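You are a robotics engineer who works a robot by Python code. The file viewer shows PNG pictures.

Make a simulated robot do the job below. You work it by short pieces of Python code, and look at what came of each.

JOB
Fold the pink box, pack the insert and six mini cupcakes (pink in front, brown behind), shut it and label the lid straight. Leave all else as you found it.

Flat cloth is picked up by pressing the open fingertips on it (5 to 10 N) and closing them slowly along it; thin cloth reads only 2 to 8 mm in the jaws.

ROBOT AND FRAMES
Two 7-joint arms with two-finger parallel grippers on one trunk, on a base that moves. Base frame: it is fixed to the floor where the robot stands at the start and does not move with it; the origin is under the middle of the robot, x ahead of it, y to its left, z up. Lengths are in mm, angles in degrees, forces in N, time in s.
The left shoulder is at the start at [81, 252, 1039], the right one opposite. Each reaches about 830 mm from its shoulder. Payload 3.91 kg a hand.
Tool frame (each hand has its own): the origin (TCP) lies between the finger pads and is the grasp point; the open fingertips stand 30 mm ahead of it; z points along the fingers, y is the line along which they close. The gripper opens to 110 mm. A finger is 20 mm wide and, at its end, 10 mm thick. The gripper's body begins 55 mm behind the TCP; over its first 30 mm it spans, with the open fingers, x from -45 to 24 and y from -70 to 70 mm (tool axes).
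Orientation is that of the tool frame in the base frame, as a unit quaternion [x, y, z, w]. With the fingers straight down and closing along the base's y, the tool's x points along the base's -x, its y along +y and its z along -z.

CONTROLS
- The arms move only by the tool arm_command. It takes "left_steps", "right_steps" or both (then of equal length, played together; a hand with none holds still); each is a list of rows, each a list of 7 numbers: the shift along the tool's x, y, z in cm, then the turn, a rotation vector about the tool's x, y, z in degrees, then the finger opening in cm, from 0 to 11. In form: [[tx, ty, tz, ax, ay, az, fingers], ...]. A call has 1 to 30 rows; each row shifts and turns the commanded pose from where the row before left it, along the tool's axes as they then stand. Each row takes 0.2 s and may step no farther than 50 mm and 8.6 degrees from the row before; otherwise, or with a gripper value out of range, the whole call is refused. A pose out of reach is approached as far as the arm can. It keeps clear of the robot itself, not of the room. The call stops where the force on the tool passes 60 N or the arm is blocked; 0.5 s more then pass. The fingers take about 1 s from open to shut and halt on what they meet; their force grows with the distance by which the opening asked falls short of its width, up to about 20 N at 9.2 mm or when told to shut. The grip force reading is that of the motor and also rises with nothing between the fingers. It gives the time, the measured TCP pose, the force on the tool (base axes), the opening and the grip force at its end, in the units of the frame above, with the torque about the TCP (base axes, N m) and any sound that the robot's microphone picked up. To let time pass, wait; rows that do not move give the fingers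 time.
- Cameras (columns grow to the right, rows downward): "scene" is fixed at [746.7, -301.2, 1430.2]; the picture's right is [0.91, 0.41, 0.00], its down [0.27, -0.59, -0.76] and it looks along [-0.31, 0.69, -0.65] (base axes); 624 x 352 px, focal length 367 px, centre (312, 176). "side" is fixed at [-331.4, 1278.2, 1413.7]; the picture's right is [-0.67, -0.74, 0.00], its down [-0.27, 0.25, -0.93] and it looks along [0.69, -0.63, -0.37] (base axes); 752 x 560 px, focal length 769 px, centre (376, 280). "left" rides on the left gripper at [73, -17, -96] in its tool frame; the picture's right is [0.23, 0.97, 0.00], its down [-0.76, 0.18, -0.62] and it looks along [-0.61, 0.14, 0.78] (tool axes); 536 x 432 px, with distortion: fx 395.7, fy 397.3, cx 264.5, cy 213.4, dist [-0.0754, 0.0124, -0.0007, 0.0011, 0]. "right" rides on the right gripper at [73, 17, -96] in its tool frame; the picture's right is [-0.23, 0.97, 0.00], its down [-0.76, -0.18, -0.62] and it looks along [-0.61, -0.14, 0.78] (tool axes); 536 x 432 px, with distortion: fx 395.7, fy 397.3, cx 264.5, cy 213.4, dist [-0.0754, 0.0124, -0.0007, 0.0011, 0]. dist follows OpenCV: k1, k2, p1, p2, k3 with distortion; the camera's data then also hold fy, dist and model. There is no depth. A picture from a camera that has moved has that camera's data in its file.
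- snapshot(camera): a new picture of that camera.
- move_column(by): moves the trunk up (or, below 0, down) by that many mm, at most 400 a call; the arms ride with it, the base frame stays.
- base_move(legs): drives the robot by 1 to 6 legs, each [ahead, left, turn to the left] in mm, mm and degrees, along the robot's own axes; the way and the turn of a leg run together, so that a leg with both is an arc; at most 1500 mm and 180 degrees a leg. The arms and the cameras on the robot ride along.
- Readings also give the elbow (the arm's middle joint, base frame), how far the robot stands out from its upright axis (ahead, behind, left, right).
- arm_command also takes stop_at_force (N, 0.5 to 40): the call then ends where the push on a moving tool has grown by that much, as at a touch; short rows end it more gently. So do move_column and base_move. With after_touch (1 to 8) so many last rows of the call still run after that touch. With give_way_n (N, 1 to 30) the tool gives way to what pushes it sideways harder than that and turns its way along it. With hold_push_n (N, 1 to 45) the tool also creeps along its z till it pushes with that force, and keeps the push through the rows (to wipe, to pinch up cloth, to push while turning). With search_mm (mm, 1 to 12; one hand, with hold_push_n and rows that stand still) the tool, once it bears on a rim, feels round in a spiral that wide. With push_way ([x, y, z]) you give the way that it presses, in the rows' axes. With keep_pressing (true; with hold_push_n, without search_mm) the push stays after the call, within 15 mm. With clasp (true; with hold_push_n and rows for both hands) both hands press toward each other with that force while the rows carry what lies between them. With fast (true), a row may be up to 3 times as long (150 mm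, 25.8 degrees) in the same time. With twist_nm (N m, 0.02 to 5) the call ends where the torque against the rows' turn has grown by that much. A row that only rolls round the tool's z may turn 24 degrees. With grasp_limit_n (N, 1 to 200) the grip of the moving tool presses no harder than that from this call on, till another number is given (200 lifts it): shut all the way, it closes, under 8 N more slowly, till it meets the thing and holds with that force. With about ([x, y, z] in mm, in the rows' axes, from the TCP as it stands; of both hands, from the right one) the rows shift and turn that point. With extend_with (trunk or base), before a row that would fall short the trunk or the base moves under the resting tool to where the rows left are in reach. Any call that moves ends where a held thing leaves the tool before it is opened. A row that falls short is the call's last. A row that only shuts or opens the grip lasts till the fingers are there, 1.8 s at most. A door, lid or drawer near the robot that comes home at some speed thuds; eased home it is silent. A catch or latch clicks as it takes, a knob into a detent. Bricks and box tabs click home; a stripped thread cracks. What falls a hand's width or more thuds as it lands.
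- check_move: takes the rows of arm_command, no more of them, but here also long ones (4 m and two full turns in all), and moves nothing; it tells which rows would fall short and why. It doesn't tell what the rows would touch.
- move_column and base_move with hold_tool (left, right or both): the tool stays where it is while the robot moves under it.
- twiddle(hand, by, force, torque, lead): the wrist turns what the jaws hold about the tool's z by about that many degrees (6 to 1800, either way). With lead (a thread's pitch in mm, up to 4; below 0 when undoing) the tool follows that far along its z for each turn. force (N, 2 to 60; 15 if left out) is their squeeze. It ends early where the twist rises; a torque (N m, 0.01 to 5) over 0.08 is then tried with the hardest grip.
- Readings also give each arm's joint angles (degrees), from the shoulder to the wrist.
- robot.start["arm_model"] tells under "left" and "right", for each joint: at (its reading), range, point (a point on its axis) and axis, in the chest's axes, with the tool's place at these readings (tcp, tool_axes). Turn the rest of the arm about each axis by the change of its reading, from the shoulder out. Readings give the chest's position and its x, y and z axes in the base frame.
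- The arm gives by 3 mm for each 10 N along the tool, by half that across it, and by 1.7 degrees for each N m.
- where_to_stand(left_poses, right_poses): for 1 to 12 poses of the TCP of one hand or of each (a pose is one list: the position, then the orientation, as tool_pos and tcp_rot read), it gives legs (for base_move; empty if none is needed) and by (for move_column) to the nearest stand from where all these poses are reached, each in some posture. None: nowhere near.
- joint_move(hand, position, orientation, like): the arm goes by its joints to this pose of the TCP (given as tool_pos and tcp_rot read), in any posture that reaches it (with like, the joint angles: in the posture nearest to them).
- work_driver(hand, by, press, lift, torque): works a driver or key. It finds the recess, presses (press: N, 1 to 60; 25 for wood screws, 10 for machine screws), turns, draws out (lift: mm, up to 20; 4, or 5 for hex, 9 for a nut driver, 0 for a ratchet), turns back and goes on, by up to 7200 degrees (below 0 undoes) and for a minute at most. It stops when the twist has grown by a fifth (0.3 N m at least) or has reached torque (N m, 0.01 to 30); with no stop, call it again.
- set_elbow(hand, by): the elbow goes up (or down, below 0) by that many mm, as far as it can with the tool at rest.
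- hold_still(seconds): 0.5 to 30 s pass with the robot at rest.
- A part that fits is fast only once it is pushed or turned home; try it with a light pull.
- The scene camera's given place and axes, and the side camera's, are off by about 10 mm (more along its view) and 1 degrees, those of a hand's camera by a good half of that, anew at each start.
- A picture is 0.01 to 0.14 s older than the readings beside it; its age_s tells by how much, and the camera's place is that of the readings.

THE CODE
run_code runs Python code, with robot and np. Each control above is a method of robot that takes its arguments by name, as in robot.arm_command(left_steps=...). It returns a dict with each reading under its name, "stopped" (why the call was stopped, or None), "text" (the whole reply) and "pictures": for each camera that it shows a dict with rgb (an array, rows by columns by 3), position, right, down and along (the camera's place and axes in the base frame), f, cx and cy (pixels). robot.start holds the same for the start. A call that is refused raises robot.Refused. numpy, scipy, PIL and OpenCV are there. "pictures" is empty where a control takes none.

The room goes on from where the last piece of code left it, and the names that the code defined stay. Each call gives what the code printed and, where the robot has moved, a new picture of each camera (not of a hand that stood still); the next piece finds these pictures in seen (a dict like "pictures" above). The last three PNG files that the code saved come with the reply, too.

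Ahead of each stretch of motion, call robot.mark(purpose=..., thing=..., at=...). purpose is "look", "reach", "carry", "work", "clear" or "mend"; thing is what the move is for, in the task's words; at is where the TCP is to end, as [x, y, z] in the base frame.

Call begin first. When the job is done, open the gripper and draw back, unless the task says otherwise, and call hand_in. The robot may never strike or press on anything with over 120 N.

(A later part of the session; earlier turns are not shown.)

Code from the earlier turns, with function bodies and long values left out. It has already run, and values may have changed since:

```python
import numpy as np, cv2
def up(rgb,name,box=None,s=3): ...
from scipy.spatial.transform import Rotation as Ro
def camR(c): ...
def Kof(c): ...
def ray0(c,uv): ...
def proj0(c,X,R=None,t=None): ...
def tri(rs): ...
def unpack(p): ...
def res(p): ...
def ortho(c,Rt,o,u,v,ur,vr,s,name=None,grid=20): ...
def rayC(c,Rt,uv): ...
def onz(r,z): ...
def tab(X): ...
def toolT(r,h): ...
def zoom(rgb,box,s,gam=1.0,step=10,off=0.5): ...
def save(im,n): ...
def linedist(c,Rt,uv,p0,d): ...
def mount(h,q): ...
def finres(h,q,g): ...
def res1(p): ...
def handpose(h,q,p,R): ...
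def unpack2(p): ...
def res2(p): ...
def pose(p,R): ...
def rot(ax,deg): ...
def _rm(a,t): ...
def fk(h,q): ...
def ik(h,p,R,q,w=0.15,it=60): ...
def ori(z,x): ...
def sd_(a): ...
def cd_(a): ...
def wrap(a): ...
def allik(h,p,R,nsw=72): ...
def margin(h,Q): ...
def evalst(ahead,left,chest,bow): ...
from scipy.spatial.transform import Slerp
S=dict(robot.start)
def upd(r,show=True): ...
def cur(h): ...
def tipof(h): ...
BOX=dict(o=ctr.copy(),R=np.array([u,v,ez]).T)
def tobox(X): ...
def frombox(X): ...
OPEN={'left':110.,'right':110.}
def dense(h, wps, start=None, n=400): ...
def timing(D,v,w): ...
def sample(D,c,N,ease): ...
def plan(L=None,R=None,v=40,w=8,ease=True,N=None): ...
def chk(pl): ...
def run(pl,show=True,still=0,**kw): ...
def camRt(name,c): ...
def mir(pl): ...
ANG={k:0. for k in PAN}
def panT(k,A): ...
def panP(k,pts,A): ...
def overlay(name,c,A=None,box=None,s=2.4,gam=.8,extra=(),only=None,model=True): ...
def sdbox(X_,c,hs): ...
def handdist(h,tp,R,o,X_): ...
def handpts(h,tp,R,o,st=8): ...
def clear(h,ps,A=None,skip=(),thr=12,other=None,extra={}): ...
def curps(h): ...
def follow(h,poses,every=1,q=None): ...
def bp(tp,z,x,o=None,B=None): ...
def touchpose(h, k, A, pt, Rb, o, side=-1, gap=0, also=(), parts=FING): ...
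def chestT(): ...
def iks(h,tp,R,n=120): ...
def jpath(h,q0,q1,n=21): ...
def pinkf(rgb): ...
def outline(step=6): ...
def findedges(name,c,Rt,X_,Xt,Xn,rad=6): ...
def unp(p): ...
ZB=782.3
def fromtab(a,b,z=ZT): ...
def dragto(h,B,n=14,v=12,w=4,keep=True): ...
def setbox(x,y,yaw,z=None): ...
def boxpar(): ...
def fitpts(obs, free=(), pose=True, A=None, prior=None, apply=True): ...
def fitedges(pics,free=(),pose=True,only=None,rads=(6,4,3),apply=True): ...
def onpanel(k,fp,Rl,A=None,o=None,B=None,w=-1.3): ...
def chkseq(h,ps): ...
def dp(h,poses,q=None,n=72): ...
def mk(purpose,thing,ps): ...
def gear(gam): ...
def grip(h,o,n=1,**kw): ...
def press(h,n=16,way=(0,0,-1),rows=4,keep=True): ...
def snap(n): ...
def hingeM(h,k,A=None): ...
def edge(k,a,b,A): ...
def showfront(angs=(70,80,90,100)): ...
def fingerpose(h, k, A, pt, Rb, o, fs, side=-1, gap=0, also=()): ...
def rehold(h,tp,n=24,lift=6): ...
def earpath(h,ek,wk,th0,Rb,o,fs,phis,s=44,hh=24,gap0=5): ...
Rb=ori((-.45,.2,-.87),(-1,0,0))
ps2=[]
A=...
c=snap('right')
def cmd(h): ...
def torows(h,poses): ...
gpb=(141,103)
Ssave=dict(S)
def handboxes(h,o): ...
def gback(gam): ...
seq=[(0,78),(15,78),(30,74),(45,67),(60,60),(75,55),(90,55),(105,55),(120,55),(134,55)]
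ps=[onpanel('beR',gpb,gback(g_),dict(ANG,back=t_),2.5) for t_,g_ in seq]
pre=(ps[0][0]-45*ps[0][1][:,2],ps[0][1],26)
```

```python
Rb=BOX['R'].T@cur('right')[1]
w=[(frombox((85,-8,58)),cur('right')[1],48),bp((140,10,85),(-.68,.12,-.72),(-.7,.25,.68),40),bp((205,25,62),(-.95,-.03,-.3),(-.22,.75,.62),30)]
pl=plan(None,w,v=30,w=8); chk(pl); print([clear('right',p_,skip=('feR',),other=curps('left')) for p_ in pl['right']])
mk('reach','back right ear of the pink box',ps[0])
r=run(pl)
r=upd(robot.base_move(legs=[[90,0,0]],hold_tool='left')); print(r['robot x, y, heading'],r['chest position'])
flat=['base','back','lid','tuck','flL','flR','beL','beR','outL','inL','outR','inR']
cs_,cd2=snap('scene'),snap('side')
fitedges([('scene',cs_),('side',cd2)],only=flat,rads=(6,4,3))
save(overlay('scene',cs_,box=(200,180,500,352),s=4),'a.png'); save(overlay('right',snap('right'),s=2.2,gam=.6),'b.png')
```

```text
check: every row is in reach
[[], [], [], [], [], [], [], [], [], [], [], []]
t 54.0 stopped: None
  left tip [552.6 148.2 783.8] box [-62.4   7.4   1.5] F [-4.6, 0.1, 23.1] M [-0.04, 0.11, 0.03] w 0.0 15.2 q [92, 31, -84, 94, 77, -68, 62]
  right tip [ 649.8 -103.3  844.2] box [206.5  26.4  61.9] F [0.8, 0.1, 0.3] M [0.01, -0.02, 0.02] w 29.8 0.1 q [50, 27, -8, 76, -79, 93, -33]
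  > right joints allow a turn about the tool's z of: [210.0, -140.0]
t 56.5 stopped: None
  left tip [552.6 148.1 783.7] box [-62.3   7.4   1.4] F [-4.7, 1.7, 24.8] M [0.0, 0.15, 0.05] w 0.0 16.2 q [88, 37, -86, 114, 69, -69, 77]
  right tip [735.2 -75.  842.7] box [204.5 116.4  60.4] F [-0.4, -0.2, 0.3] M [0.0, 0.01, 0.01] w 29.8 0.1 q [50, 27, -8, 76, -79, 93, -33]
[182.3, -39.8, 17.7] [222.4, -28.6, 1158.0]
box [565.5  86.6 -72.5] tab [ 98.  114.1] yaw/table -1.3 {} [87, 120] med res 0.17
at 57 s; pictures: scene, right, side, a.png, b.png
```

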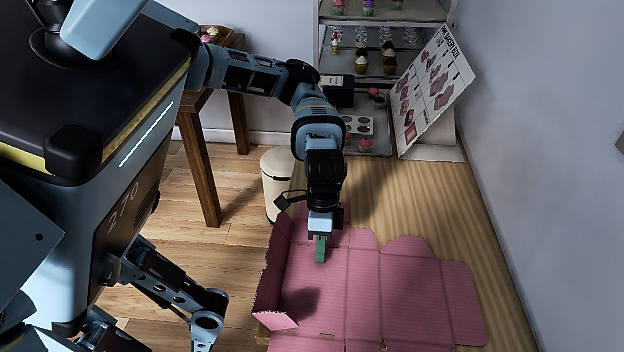

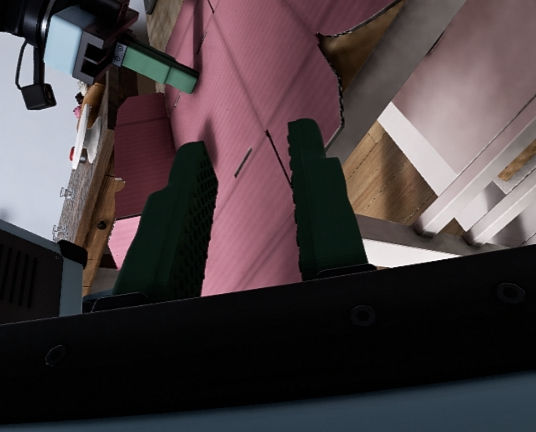

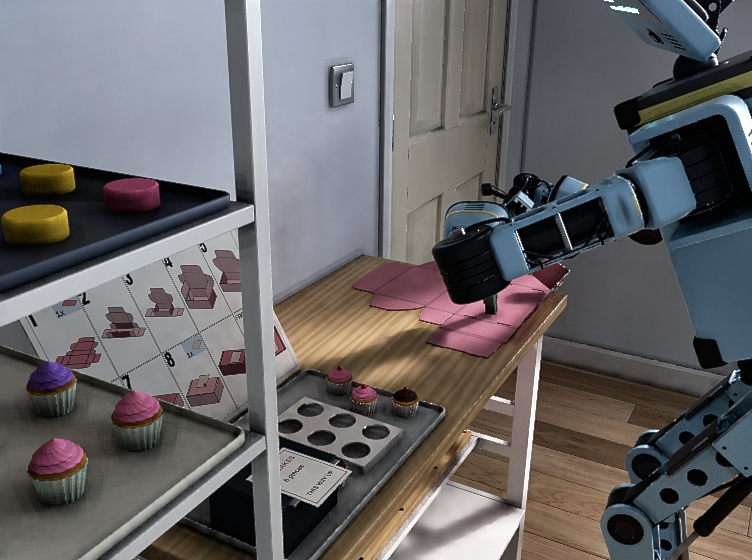

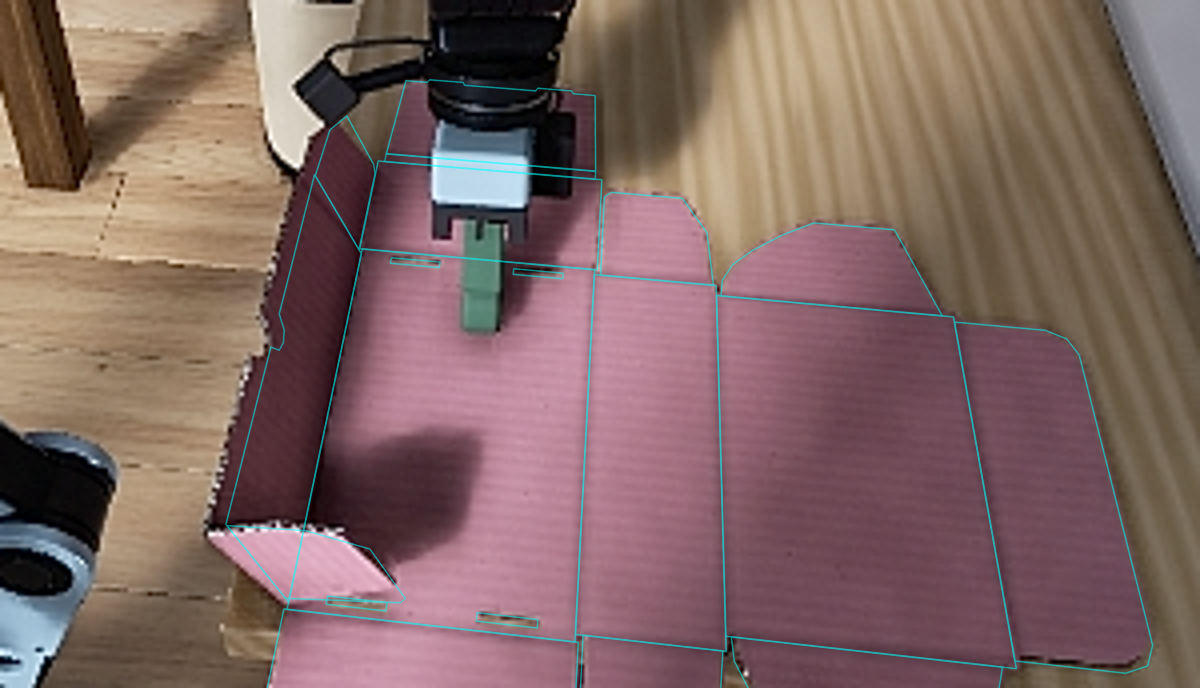

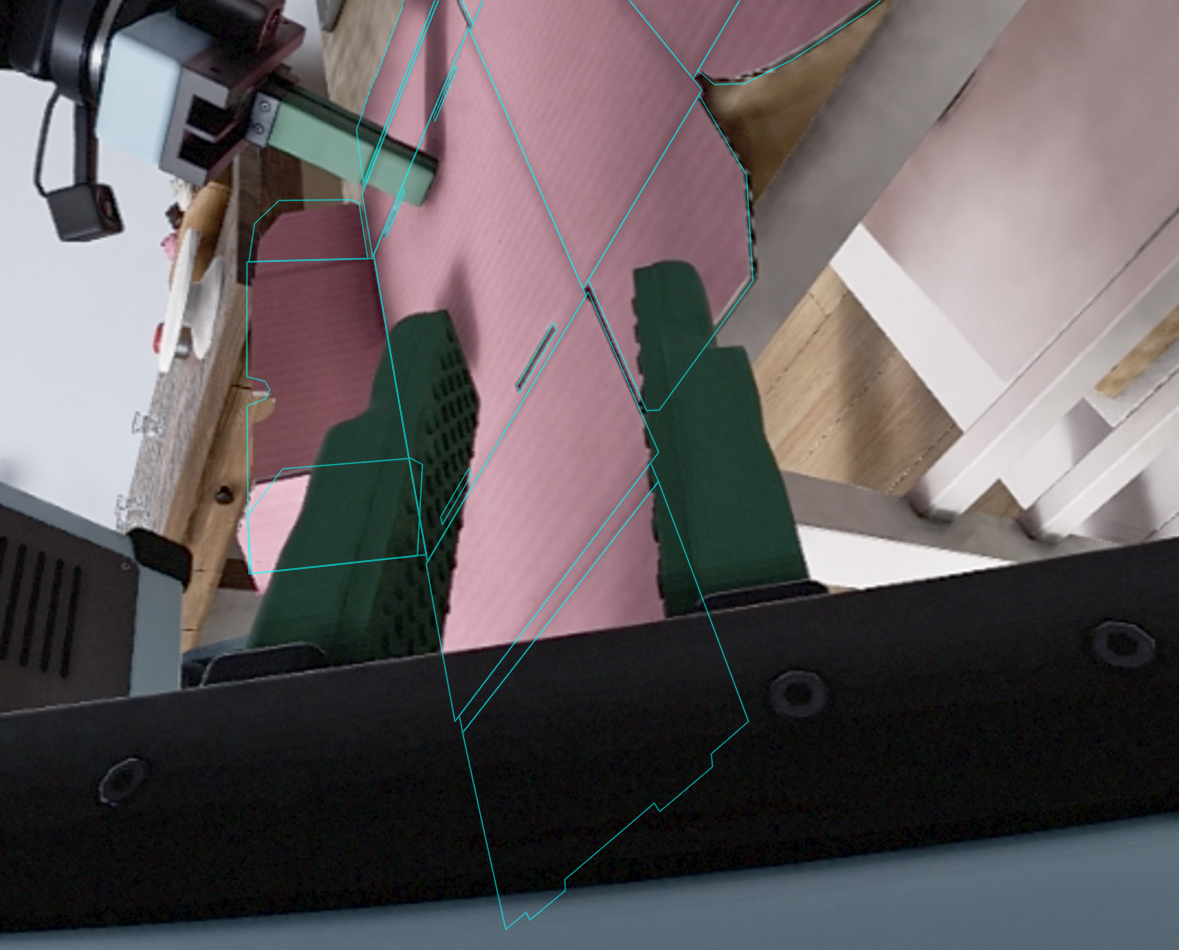

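```python
def px(x,y,box,s,hand=False): return (box[0]+x/s-(.5 if hand else 0),box[1]+y/s-(.5 if hand else 0))
B_=(200,180)
fitpts([('scene',cs_,'front',(104,-134),px(209,531,B_,4)),('scene',cs_,'feR',(142,-130),px(343,534,B_,4)),('scene',cs_,'feR',(165,-72),px(397,589,B_,4)),('scene',cs_,'front',(10,-134),px(250,355,B_,4))],free=['front','feR'],pose=False)
ps=[onpanel('beR',gpb,gback(g_),dict(ANG,back=t_),0) for t_,g_ in seq]
g=(ps[0][0],ps[0][1],20); pre=(g[0]-46*g[1][:,2],g[1],28)
pl=plan(None,[(pre[0]+8*BOX['R'][:,0]+[0,0,14],Slerp([0,1],Ro.from_matrix([cur('right')[1],g[1]]))(.8).as_matrix(),30),pre,g],v=22,w=8); chk(pl); print([clear('right',p_,other=curps('left')) for p_ in pl['right']])
r=run(pl)
```

```text
box [565.5  86.6 -72.5] tab [ 98.  114.1] yaw/table -1.3 {'front': np.float64(70.7), 'feR': np.float64(88.3)} res [ 4.5 -1.8 -8.5 -2.4  2.   0.6  5.5 -2.1]
check: every row is in reach
[[], [], [], [], [], [], [], ['tip+/beR 11'], ['tip+/beR 10']]
t 59.2 stopped: None
  left tip [551.8 147.7 784.3] box [-62.4   5.3   2. ] F [-3.6, 1.1, 23.4] M [0.02, 0.14, -0.03] w 0.0 16.7 q [88, 37, -86, 114, 69, -69, 77]
  right tip [706.9 -18.9 782.1] box [143.1 103.1  -0.2] F [-0.5, -0.8, 0.2] M [-0.02, -0.04, 0.01] w 20.1 0.1 q [60, 16, -16, 41, -71, 103, -17]
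  > right joints allow a turn about the tool's z of: [190.0, -150.0]
at 59 s; pictures: scene, right, side
```

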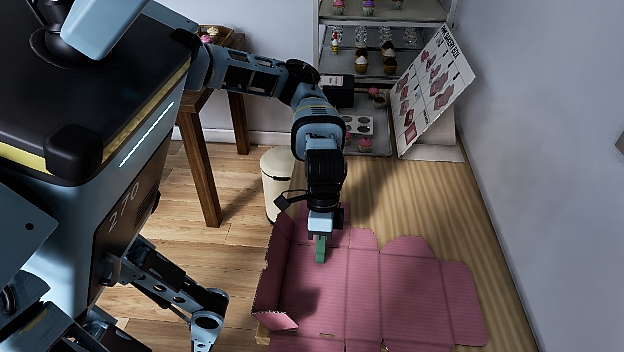

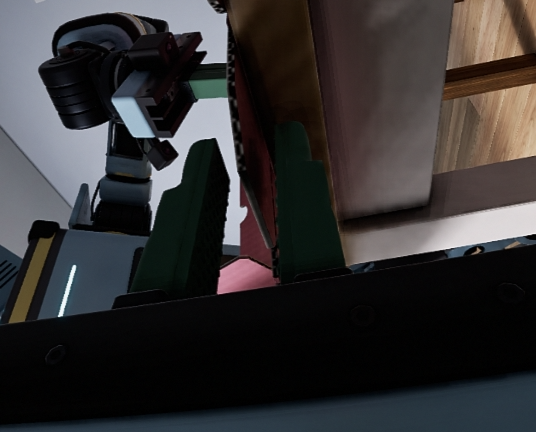

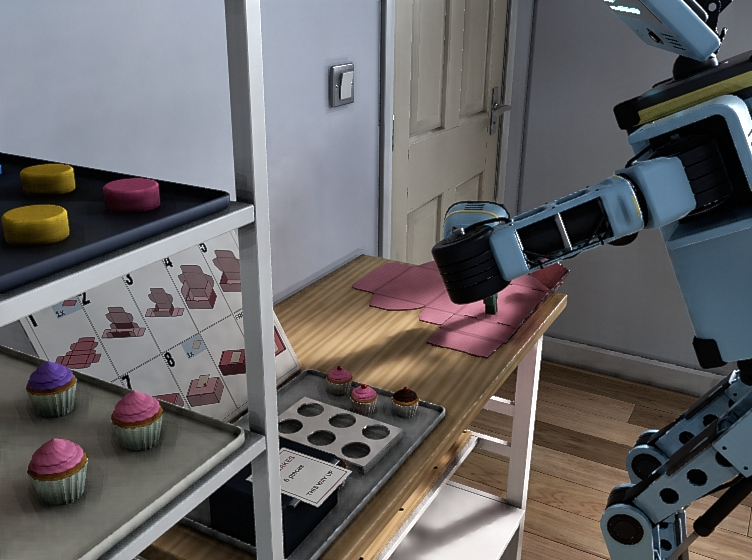

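```python
fitpts([('scene',cs_,'front',(104,-134),px(209,531,B_,4)),('scene',cs_,'feR',(167,-116),px(343,534,B_,4)),('scene',cs_,'feR',(165,-72),px(397,589,B_,4)),('scene',cs_,'front',(10,-134),px(250,355,B_,4))],free=['front','feR'],pose=False)
mk('work','fold up the back wall of the pink box',ps[5])
r=run({'right':[ps[0]]*5},grasp_limit_n=8); 
gam=lambda t:np.interp(t,[a for a,b in seq],[b for a,b in seq])
pl={'right':[onpanel('beR',gpb,gback(gam(t)),dict(ANG,back=t),0) for t in [3]+list(np.linspace(9,72,12))+[75]]}
chk(pl); r=run(pl,still=2); ANG['back']=75; print('M',hingeM('right','back'))
save(overlay('scene',snap('scene'),box=(200,120,500,352),s=4),'a.png'); save(overlay('side',snap('side'),box=(380,140,620,380),s=4),'b.png')
```

```text
box [565.5  86.6 -72.5] tab [ 98.  114.1] yaw/table -1.3 {'front': np.float64(61.3), 'feR': np.float64(85.4)} res [-0.8 -1.   0.5  0.4 -1.1 -0.6  0.6 -1.2]
t 60.2 stopped: None
  left tip [551.8 147.7 784.3] box [-62.4   5.3   2. ] F [-3.2, 1.1, 23.2] M [-0.01, 0.13, -0.02] w 0.0 15.9 q [88, 37, -86, 114, 69, -69, 77]
  right tip [704.  -14.7 781.3] box [138.2 101.5  -1. ] F [-0.4, -0.3, 1.3] M [0.02, 0.06, -0.01] w 2.5 20.0 q [60, 16, -17, 41, -71, 102, -18]
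  > right joints allow a turn about the tool's z of: [190.0, -150.0]
check: every row is in reach
t 63.5 stopped: None
  left tip [552.8 146.3 784.5] box [-60.8   5.9   2.2] F [-4.2, -0.4, 24.7] M [-0.06, 0.1, 0.0] w 0.0 15.9 q [88, 37, -86, 114, 69, -69, 77]
  right tip [682.4 -24.7 816.5] box [141.2  77.9  34.2] F [1.9, 1.2, -4.2] M [-0.05, 0.11, -0.26] w 13.5 9.2 q [51, 26, -19, 88, -92, 93, -56]
  > right joints allow a turn about the tool's z of: [230.0, -110.0]
M -0.2969928628555677
at 64 s; pictures: scene, right, side, a.png, b.png
```

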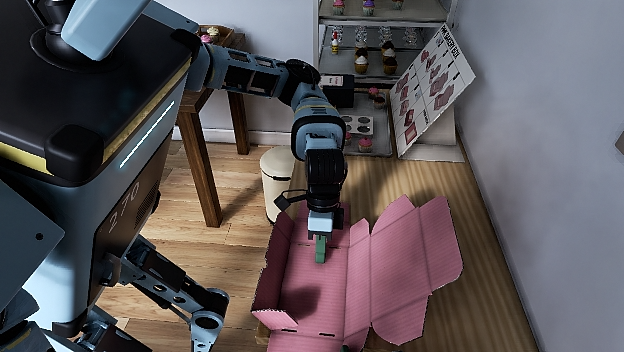

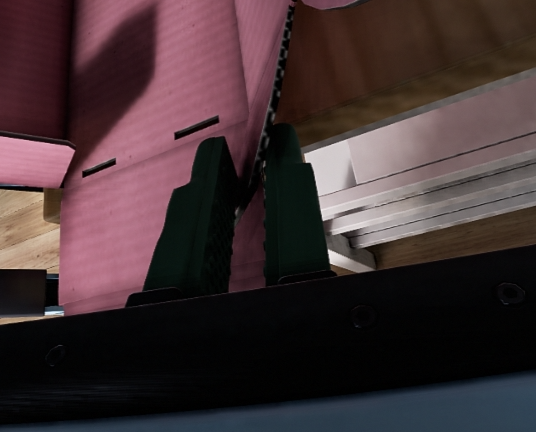

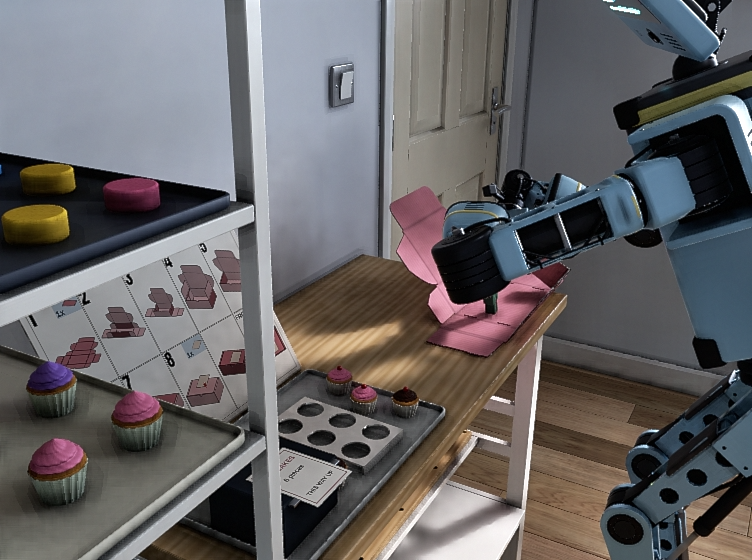

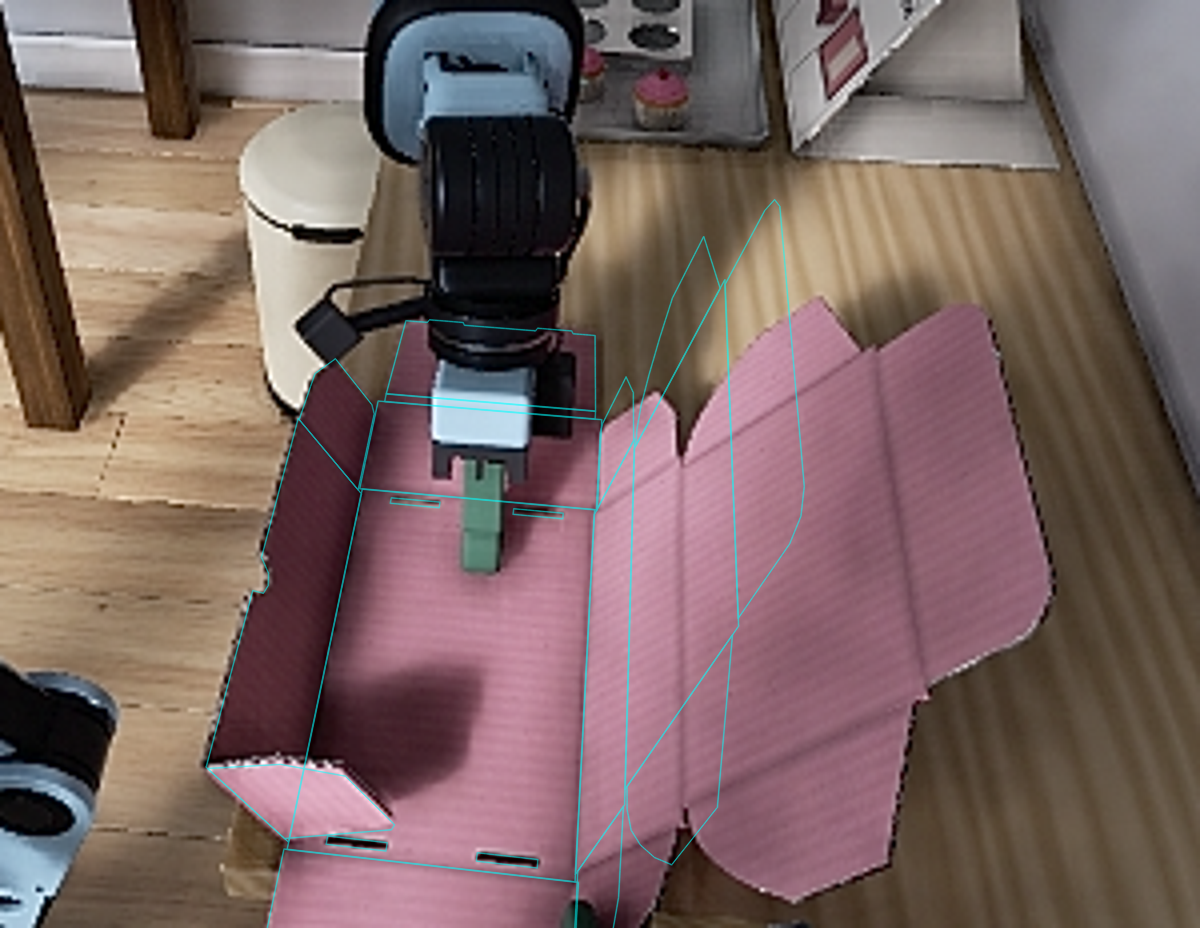

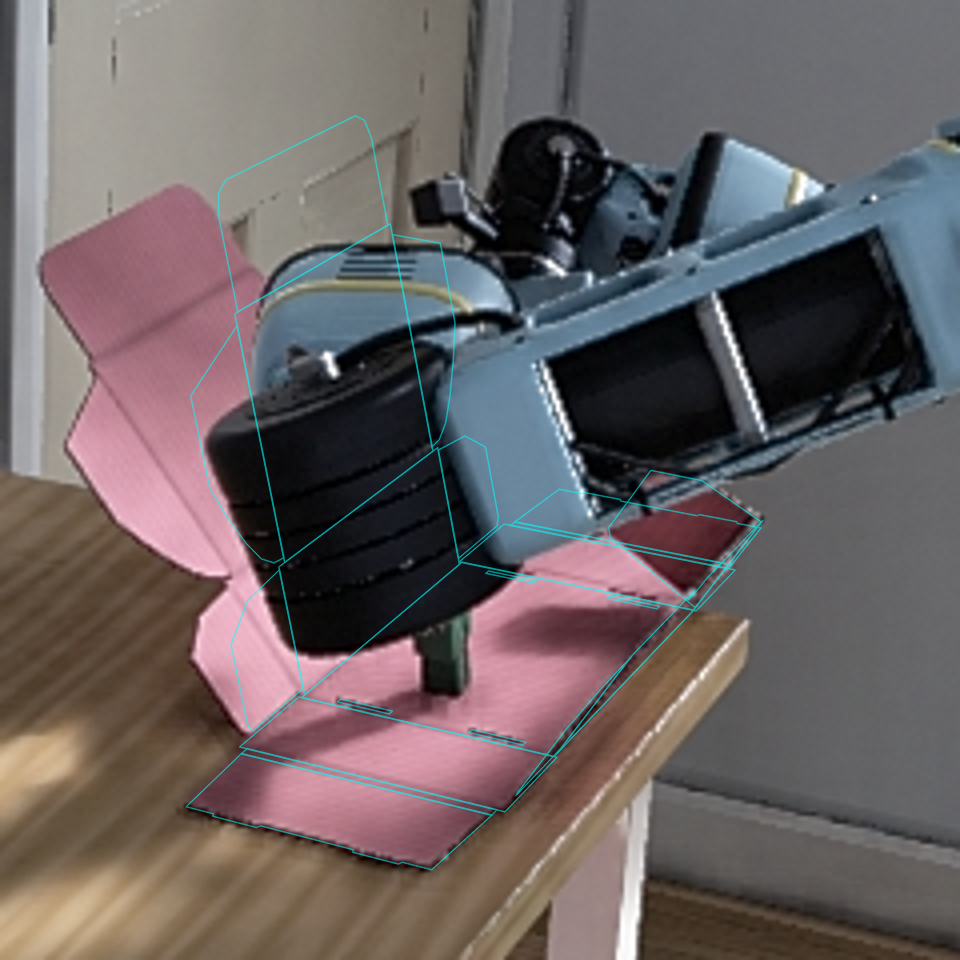

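```python
r=grip('right',0,5,grasp_limit_n=200); print('M',hingeM('right','back'))
cs_,cd2=snap('scene'),snap('side')
ANG.update(back=70,lid=0)
save(overlay('scene',cs_,box=(200,120,500,352),s=4),'a.png'); save(overlay('right',snap('right'),s=2.2,gam=.6),'b.png')
```

```text
t 64.9 stopped: None
  left tip [553.3 146.9 784.4] box [-61.3   6.5   2.1] F [-3.8, 1.4, 24.8] M [-0.03, 0.11, 0.06] w 0.0 16.0 q [88, 37, -86, 114, 69, -69, 77]
  right tip [682.1 -25.4 816.8] box [141.8  77.5  34.5] F [0.6, -2.3, -3.3] M [-0.14, 0.14, -0.07] w 2.4 20.5 q [51, 26, -19, 87, -92, 93, -56]
  > right joints allow a turn about the tool's z of: [230.0, -110.0]
M -0.22137127397323741
at 65 s; pictures: scene, right, side, a.png, b.png
```

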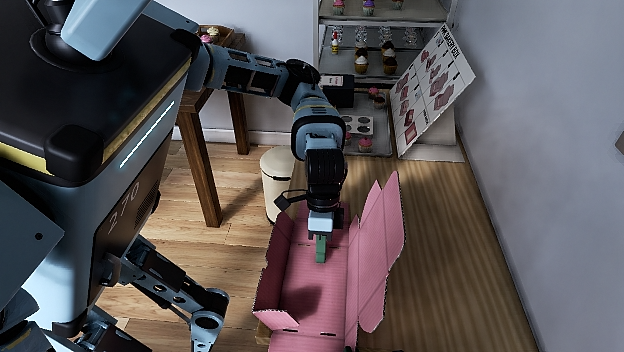

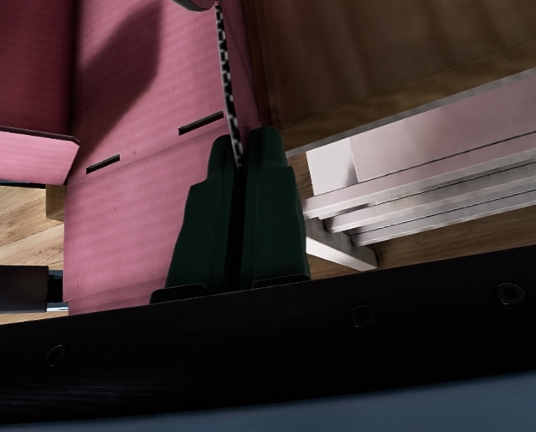

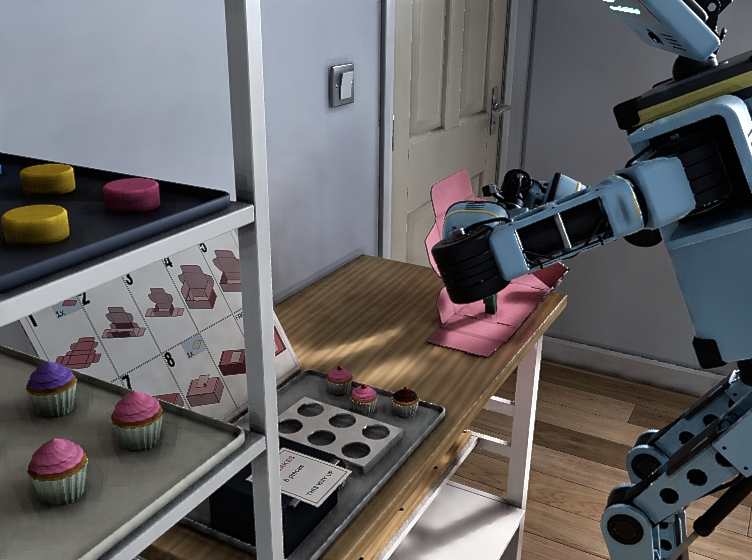

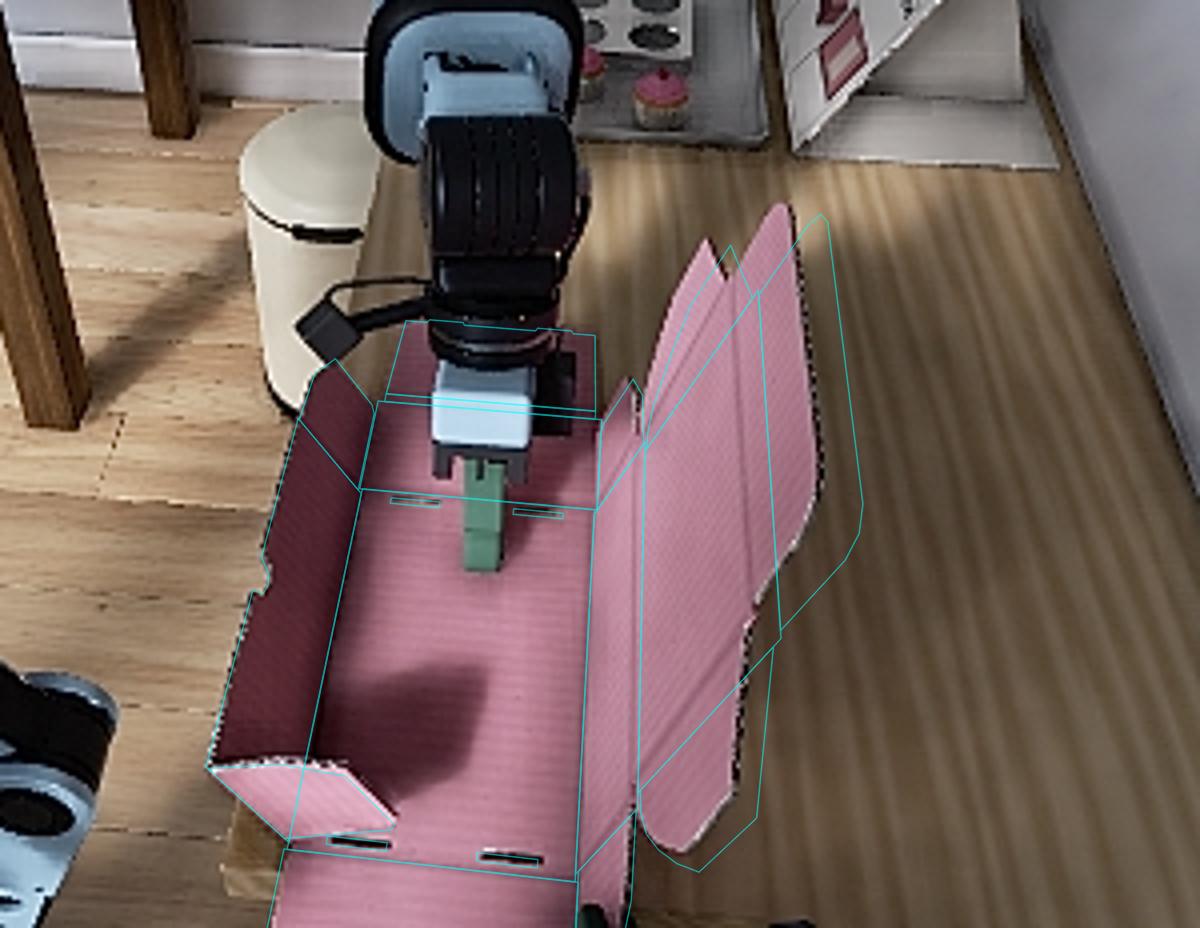

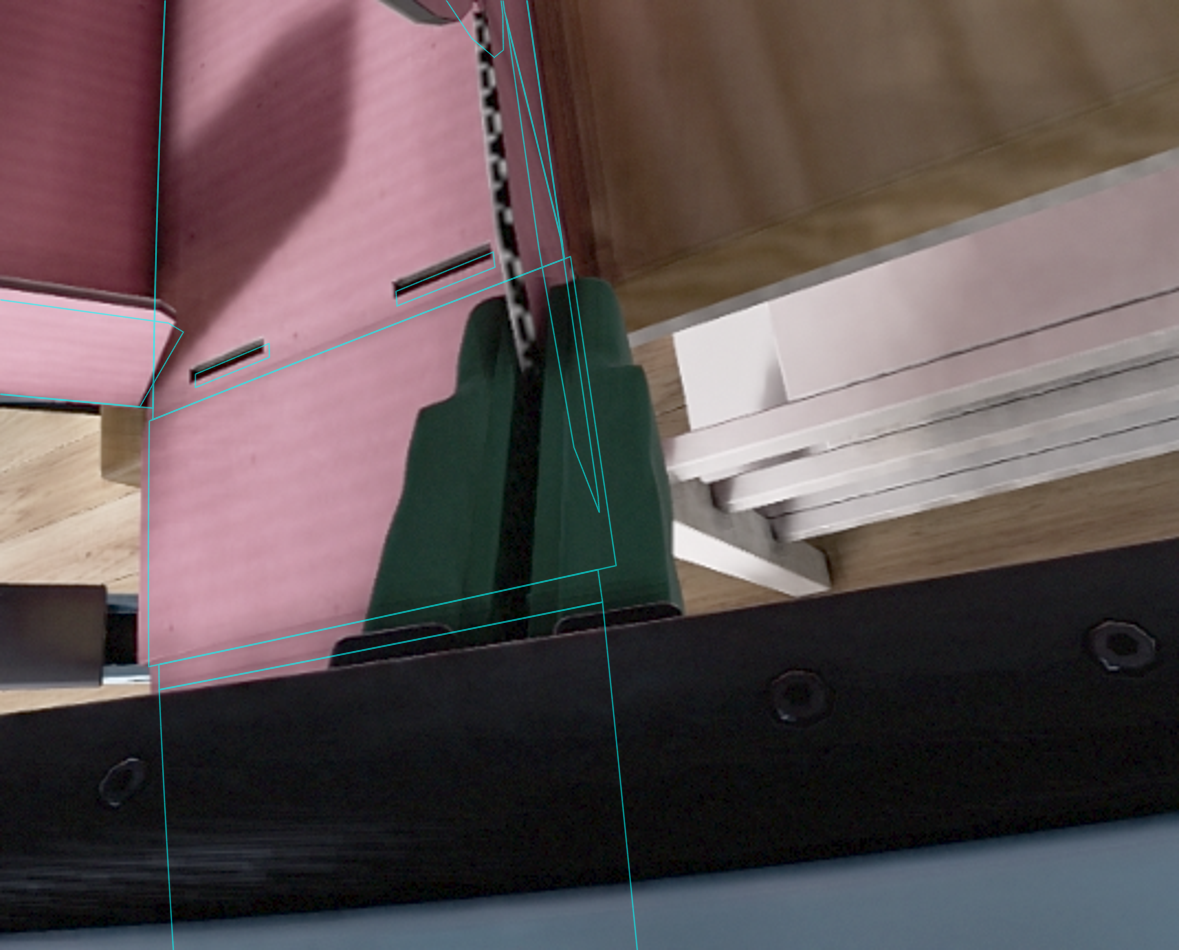

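```python
ANG.update(back=74,lid=0)
tl=tobox(tipof('left')); Rl=cur('left')[1]
hl=bp((-224,0,16),(sd_(10),0,-cd_(10)),(-1,0,0),90)
w=[(frombox(tl+[0,0,14]),Rl,0),(frombox(tl+[-30,0,32]),Slerp([0,1],Ro.from_matrix([Rl,hl[1]]))(.2).as_matrix(),10),(frombox((-190,0,35)),Slerp([0,1],Ro.from_matrix([Rl,hl[1]]))(.8).as_matrix(),70),hl]
pl=plan(w,v=30,w=8); chk(pl); print([clear('left',p_,skip=('base','table')) for p_ in pl['left']])
print([clear('left',hl,dict(ANG,back=t),thr=25,skip=('inL','topL','outL','table')) for t in (90,110,135)])
mk('clear','out of the way of the lid of the pink box',hl)
r=run(pl); print('M',hingeM('right','back'))
```

```text
check: every row is in reach
[[], [], [], [], [], [], [], [], [], [], [], [], []]
[[], [], []]
t 67.9 stopped: None
  left tip [496.3 302.8 794.3] box [-227.1   -0.9   12. ] F [-0.9, 0.0, 0.1] M [0.0, -0.01, -0.02] w 90.1 0.1 q [97, 59, -93, 121, 76, -70, -28]
  right tip [684.  -26.  818.2] box [143.   79.1  35.9] F [-0.4, 0.8, 1.1] M [0.22, 0.24, -0.07] w 2.4 20.1 q [51, 26, -19, 87, -92, 93, -56]
  > left joints allow a turn about the tool's z of: [140.0, -200.0]
M -0.13638640117520348
at 68 s; pictures: scene, left, side
```

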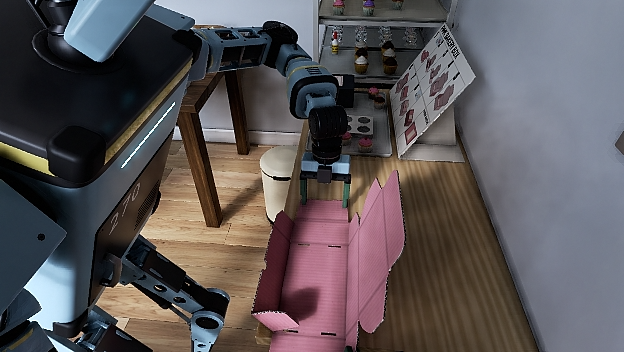

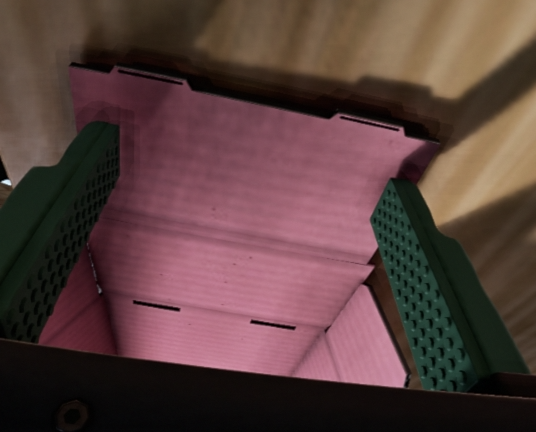

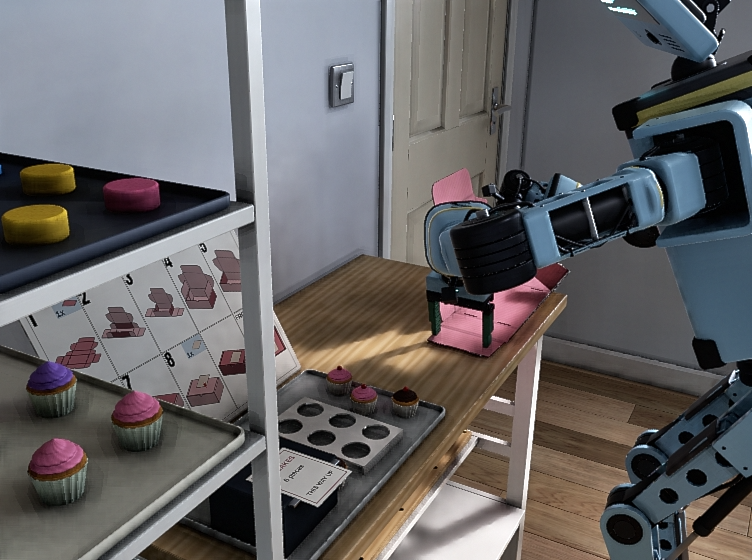

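```python
def about(h,p,ax,degs,o=None,start=None):
    t0,R0=start or (tipof(h),cur(h)[1]); return [(p+rot(ax,d)@(t0-p),rot(ax,d)@R0,OPEN[h] if o is None else o) for d in degs]
G74=(tipof('right'),cur('right')[1]); axp=frombox((0,67,-.5)); axd=BOX['R'][:,0].copy()
pl={'right':about('right',axp,axd,[3]+list(np.linspace(9,61,10))+[64])}
chk(pl); print(clear('right',pl['right'][-1],dict(ANG,back=138),skip=('beR',)))
mk('work','crease the back wall of the pink box',pl['right'][-1])
r=run(pl,still=3); A=dict(ANG,back=137); print('M',hingeM('right','back'))
save(overlay('scene',snap('scene'),A,box=(160,120,460,352),s=4),'a.png'); save(overlay('left',snap('left'),A,s=2),'b.png')
```

```text
check: every row is in reach
['body/inR 2']
t 70.9 stopped: None
  left tip [496.3 302.4 794.5] box [-226.7   -1.1   12.2] F [0.5, -0.6, -0.3] M [0.02, 0.0, -0.02] w 90.1 0.0 q [96, 59, -93, 121, 76, -70, -28]
  right tip [645.8 -37.2 807.5] box [142.2  39.3  25.2] F [0.0, -0.2, 2.8] M [-0.01, 0.28, 0.04] w 2.4 19.6 q [19, 27, -7, 116, -102, 56, -110]
  > right joints allow a turn about the tool's z of: [280.0, -60.0]
M -0.3793742598720344
at 71 s; pictures: scene, right, side, a.png, b.png
```

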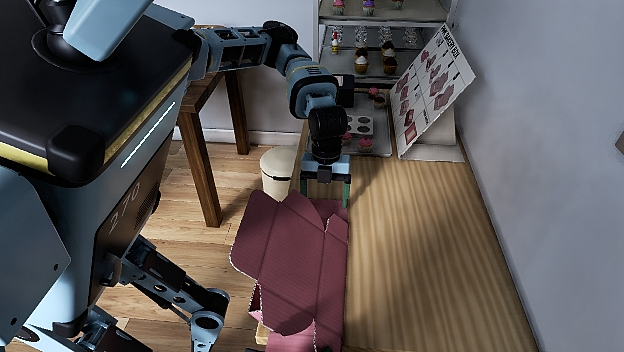

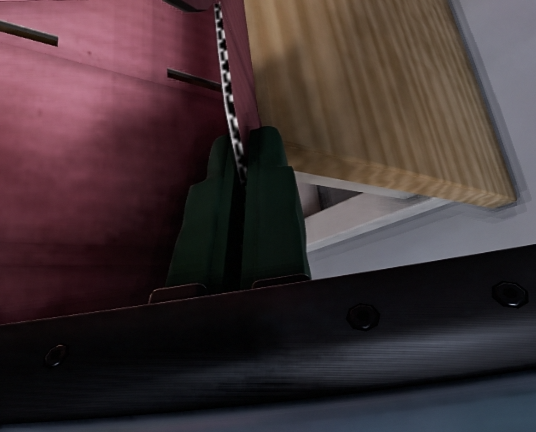

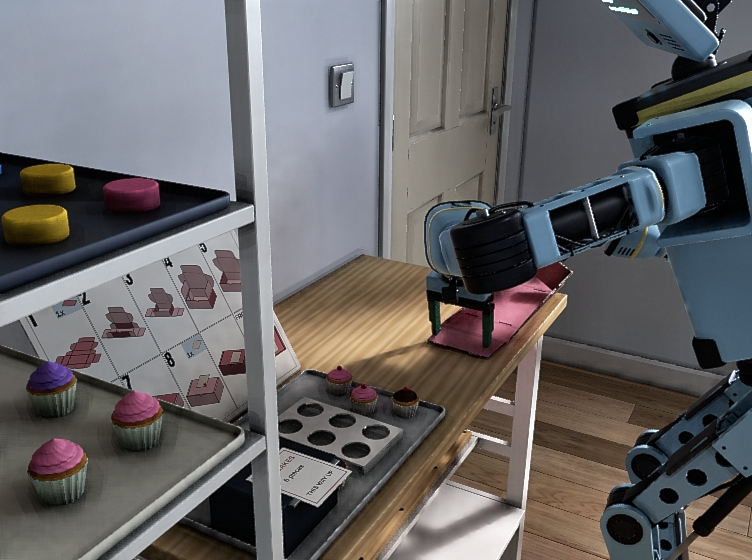

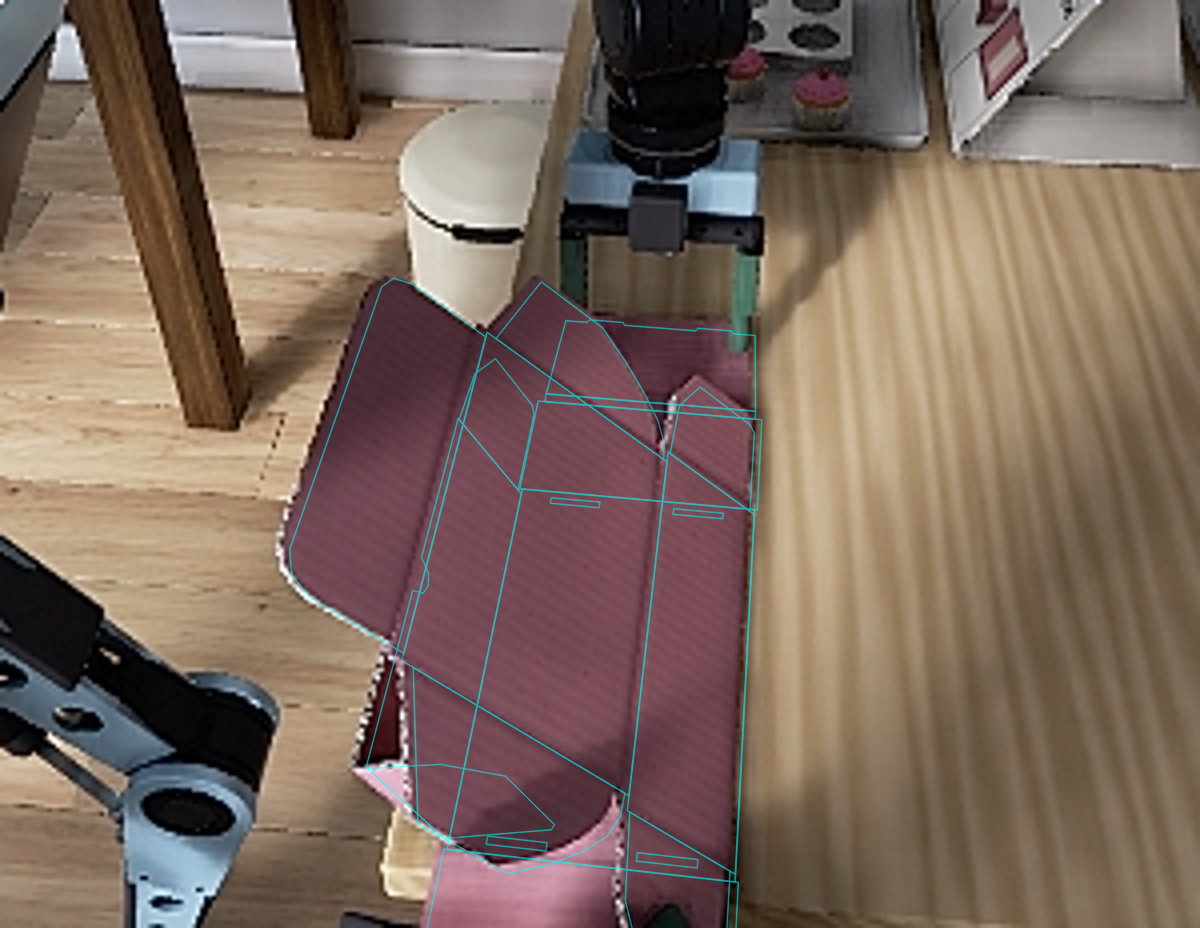

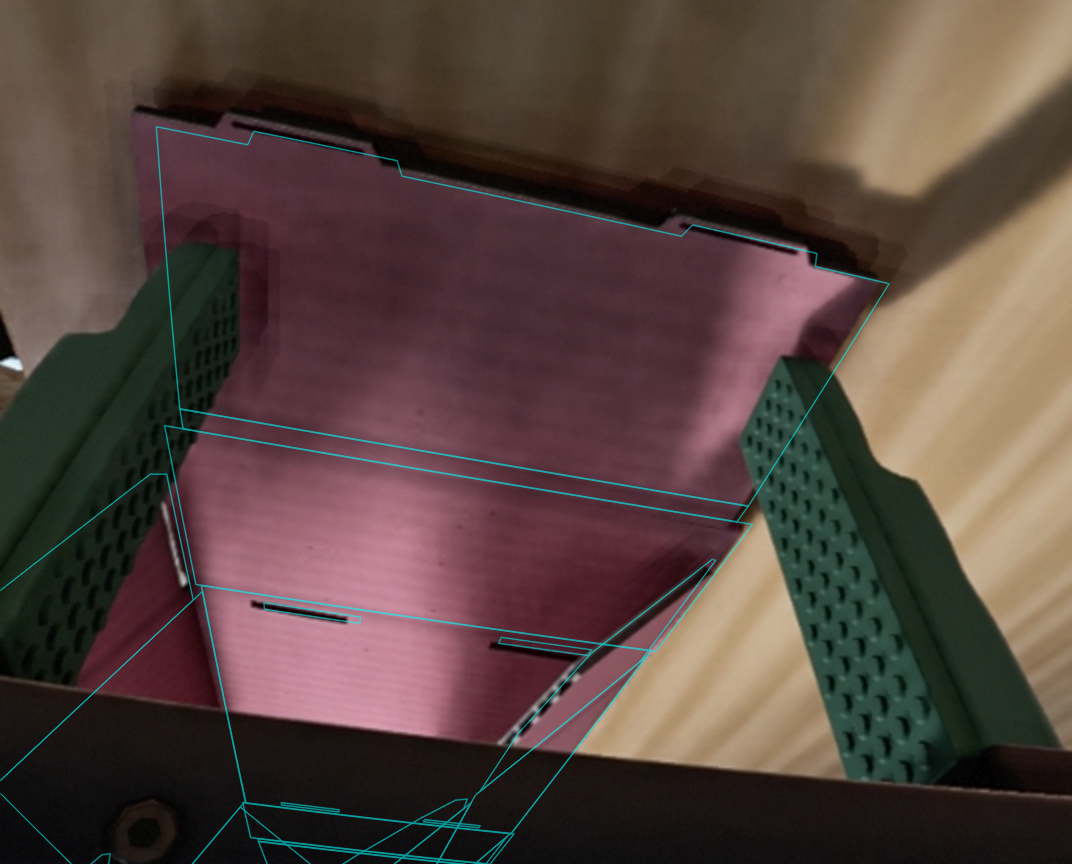

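```python
pl={'right':about('right',axp,axd,[60]+list(np.linspace(53,-4,9))+[-8],start=G74)}
mk('work','let the back wall of the pink box come back',pl['right'][-1])
r=run(pl,still=2); print('M',hingeM('right','back'))
tl=tipof('left'); hl=(np.array([tl[0],tl[1],ZB+3.5]),cur('left')[1],90); mk('work','hold the pink box by its left side panel',hl)
r=run(plan([hl],N=2,ease=False),show=False); r=press('left',22,rows=4)
r=grip('right',44,3); ANG.update(back=62)
cs_,cd2=snap('scene'),snap('side')
save(overlay('scene',cs_,box=(200,120,500,352),s=4),'a.png'); save(overlay('right',snap('right'),s=2.2,gam=.6),'b.png')
```

```text
t 74.2 stopped: None
  left tip [496.4 302.5 794.4] box [-226.7   -0.9   12.1] F [0.2, 0.2, 0.5] M [0.02, -0.01, -0.01] w 90.1 0.1 q [96, 59, -93, 121, 76, -70, -28]
  right tip [687.4 -24.1 814.3] box [142.2  82.9  32. ] F [0.1, 0.4, 0.2] M [0.0, 0.03, -0.03] w 2.2 19.9 q [55, 25, -21, 82, -89, 96, -53]
  > right joints allow a turn about the tool's z of: [220.0, -110.0]
M -0.034321602213368115
t 75.9 stopped: None
  left tip [495.7 301.8 784.1] box [-226.3   -1.8    1.8] F [-2.4, -1.3, 22.6] M [0.07, 0.11, -0.01] w 90.0 0.0 q [95, 59, -93, 120, 75, -69, -28]
  right tip [686.3 -24.7 815.2] box [142.5  81.7  32.9] F [0.8, 1.3, -0.6] M [-0.16, -0.11, 0.0] w 2.2 20.0 q [55, 25, -21, 82, -89, 96, -53]
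  > left joints allow a turn about the tool's z of: [140.0, -200.0]
t 77.5 stopped: None
  left tip [495.8 301.8 784.1] box [-226.3   -1.7    1.8] F [-2.9, -0.2, 21.6] M [0.09, 0.08, -0.05] w 90.0 0.1 q [95, 59, -93, 120, 75, -69, -28]
  right tip [686.4 -25.  815.6] box [142.8  81.7  33.3] F [-0.1, 0.1, -1.0] M [-0.01, -0.01, -0.01] w 43.4 0.0 q [54, 25, -20, 81, -90, 96, -53]
  > right joints allow a turn about the tool's z of: [220.0, -110.0]
at 78 s; pictures: scene, right, left, side, a.png, b.png
```

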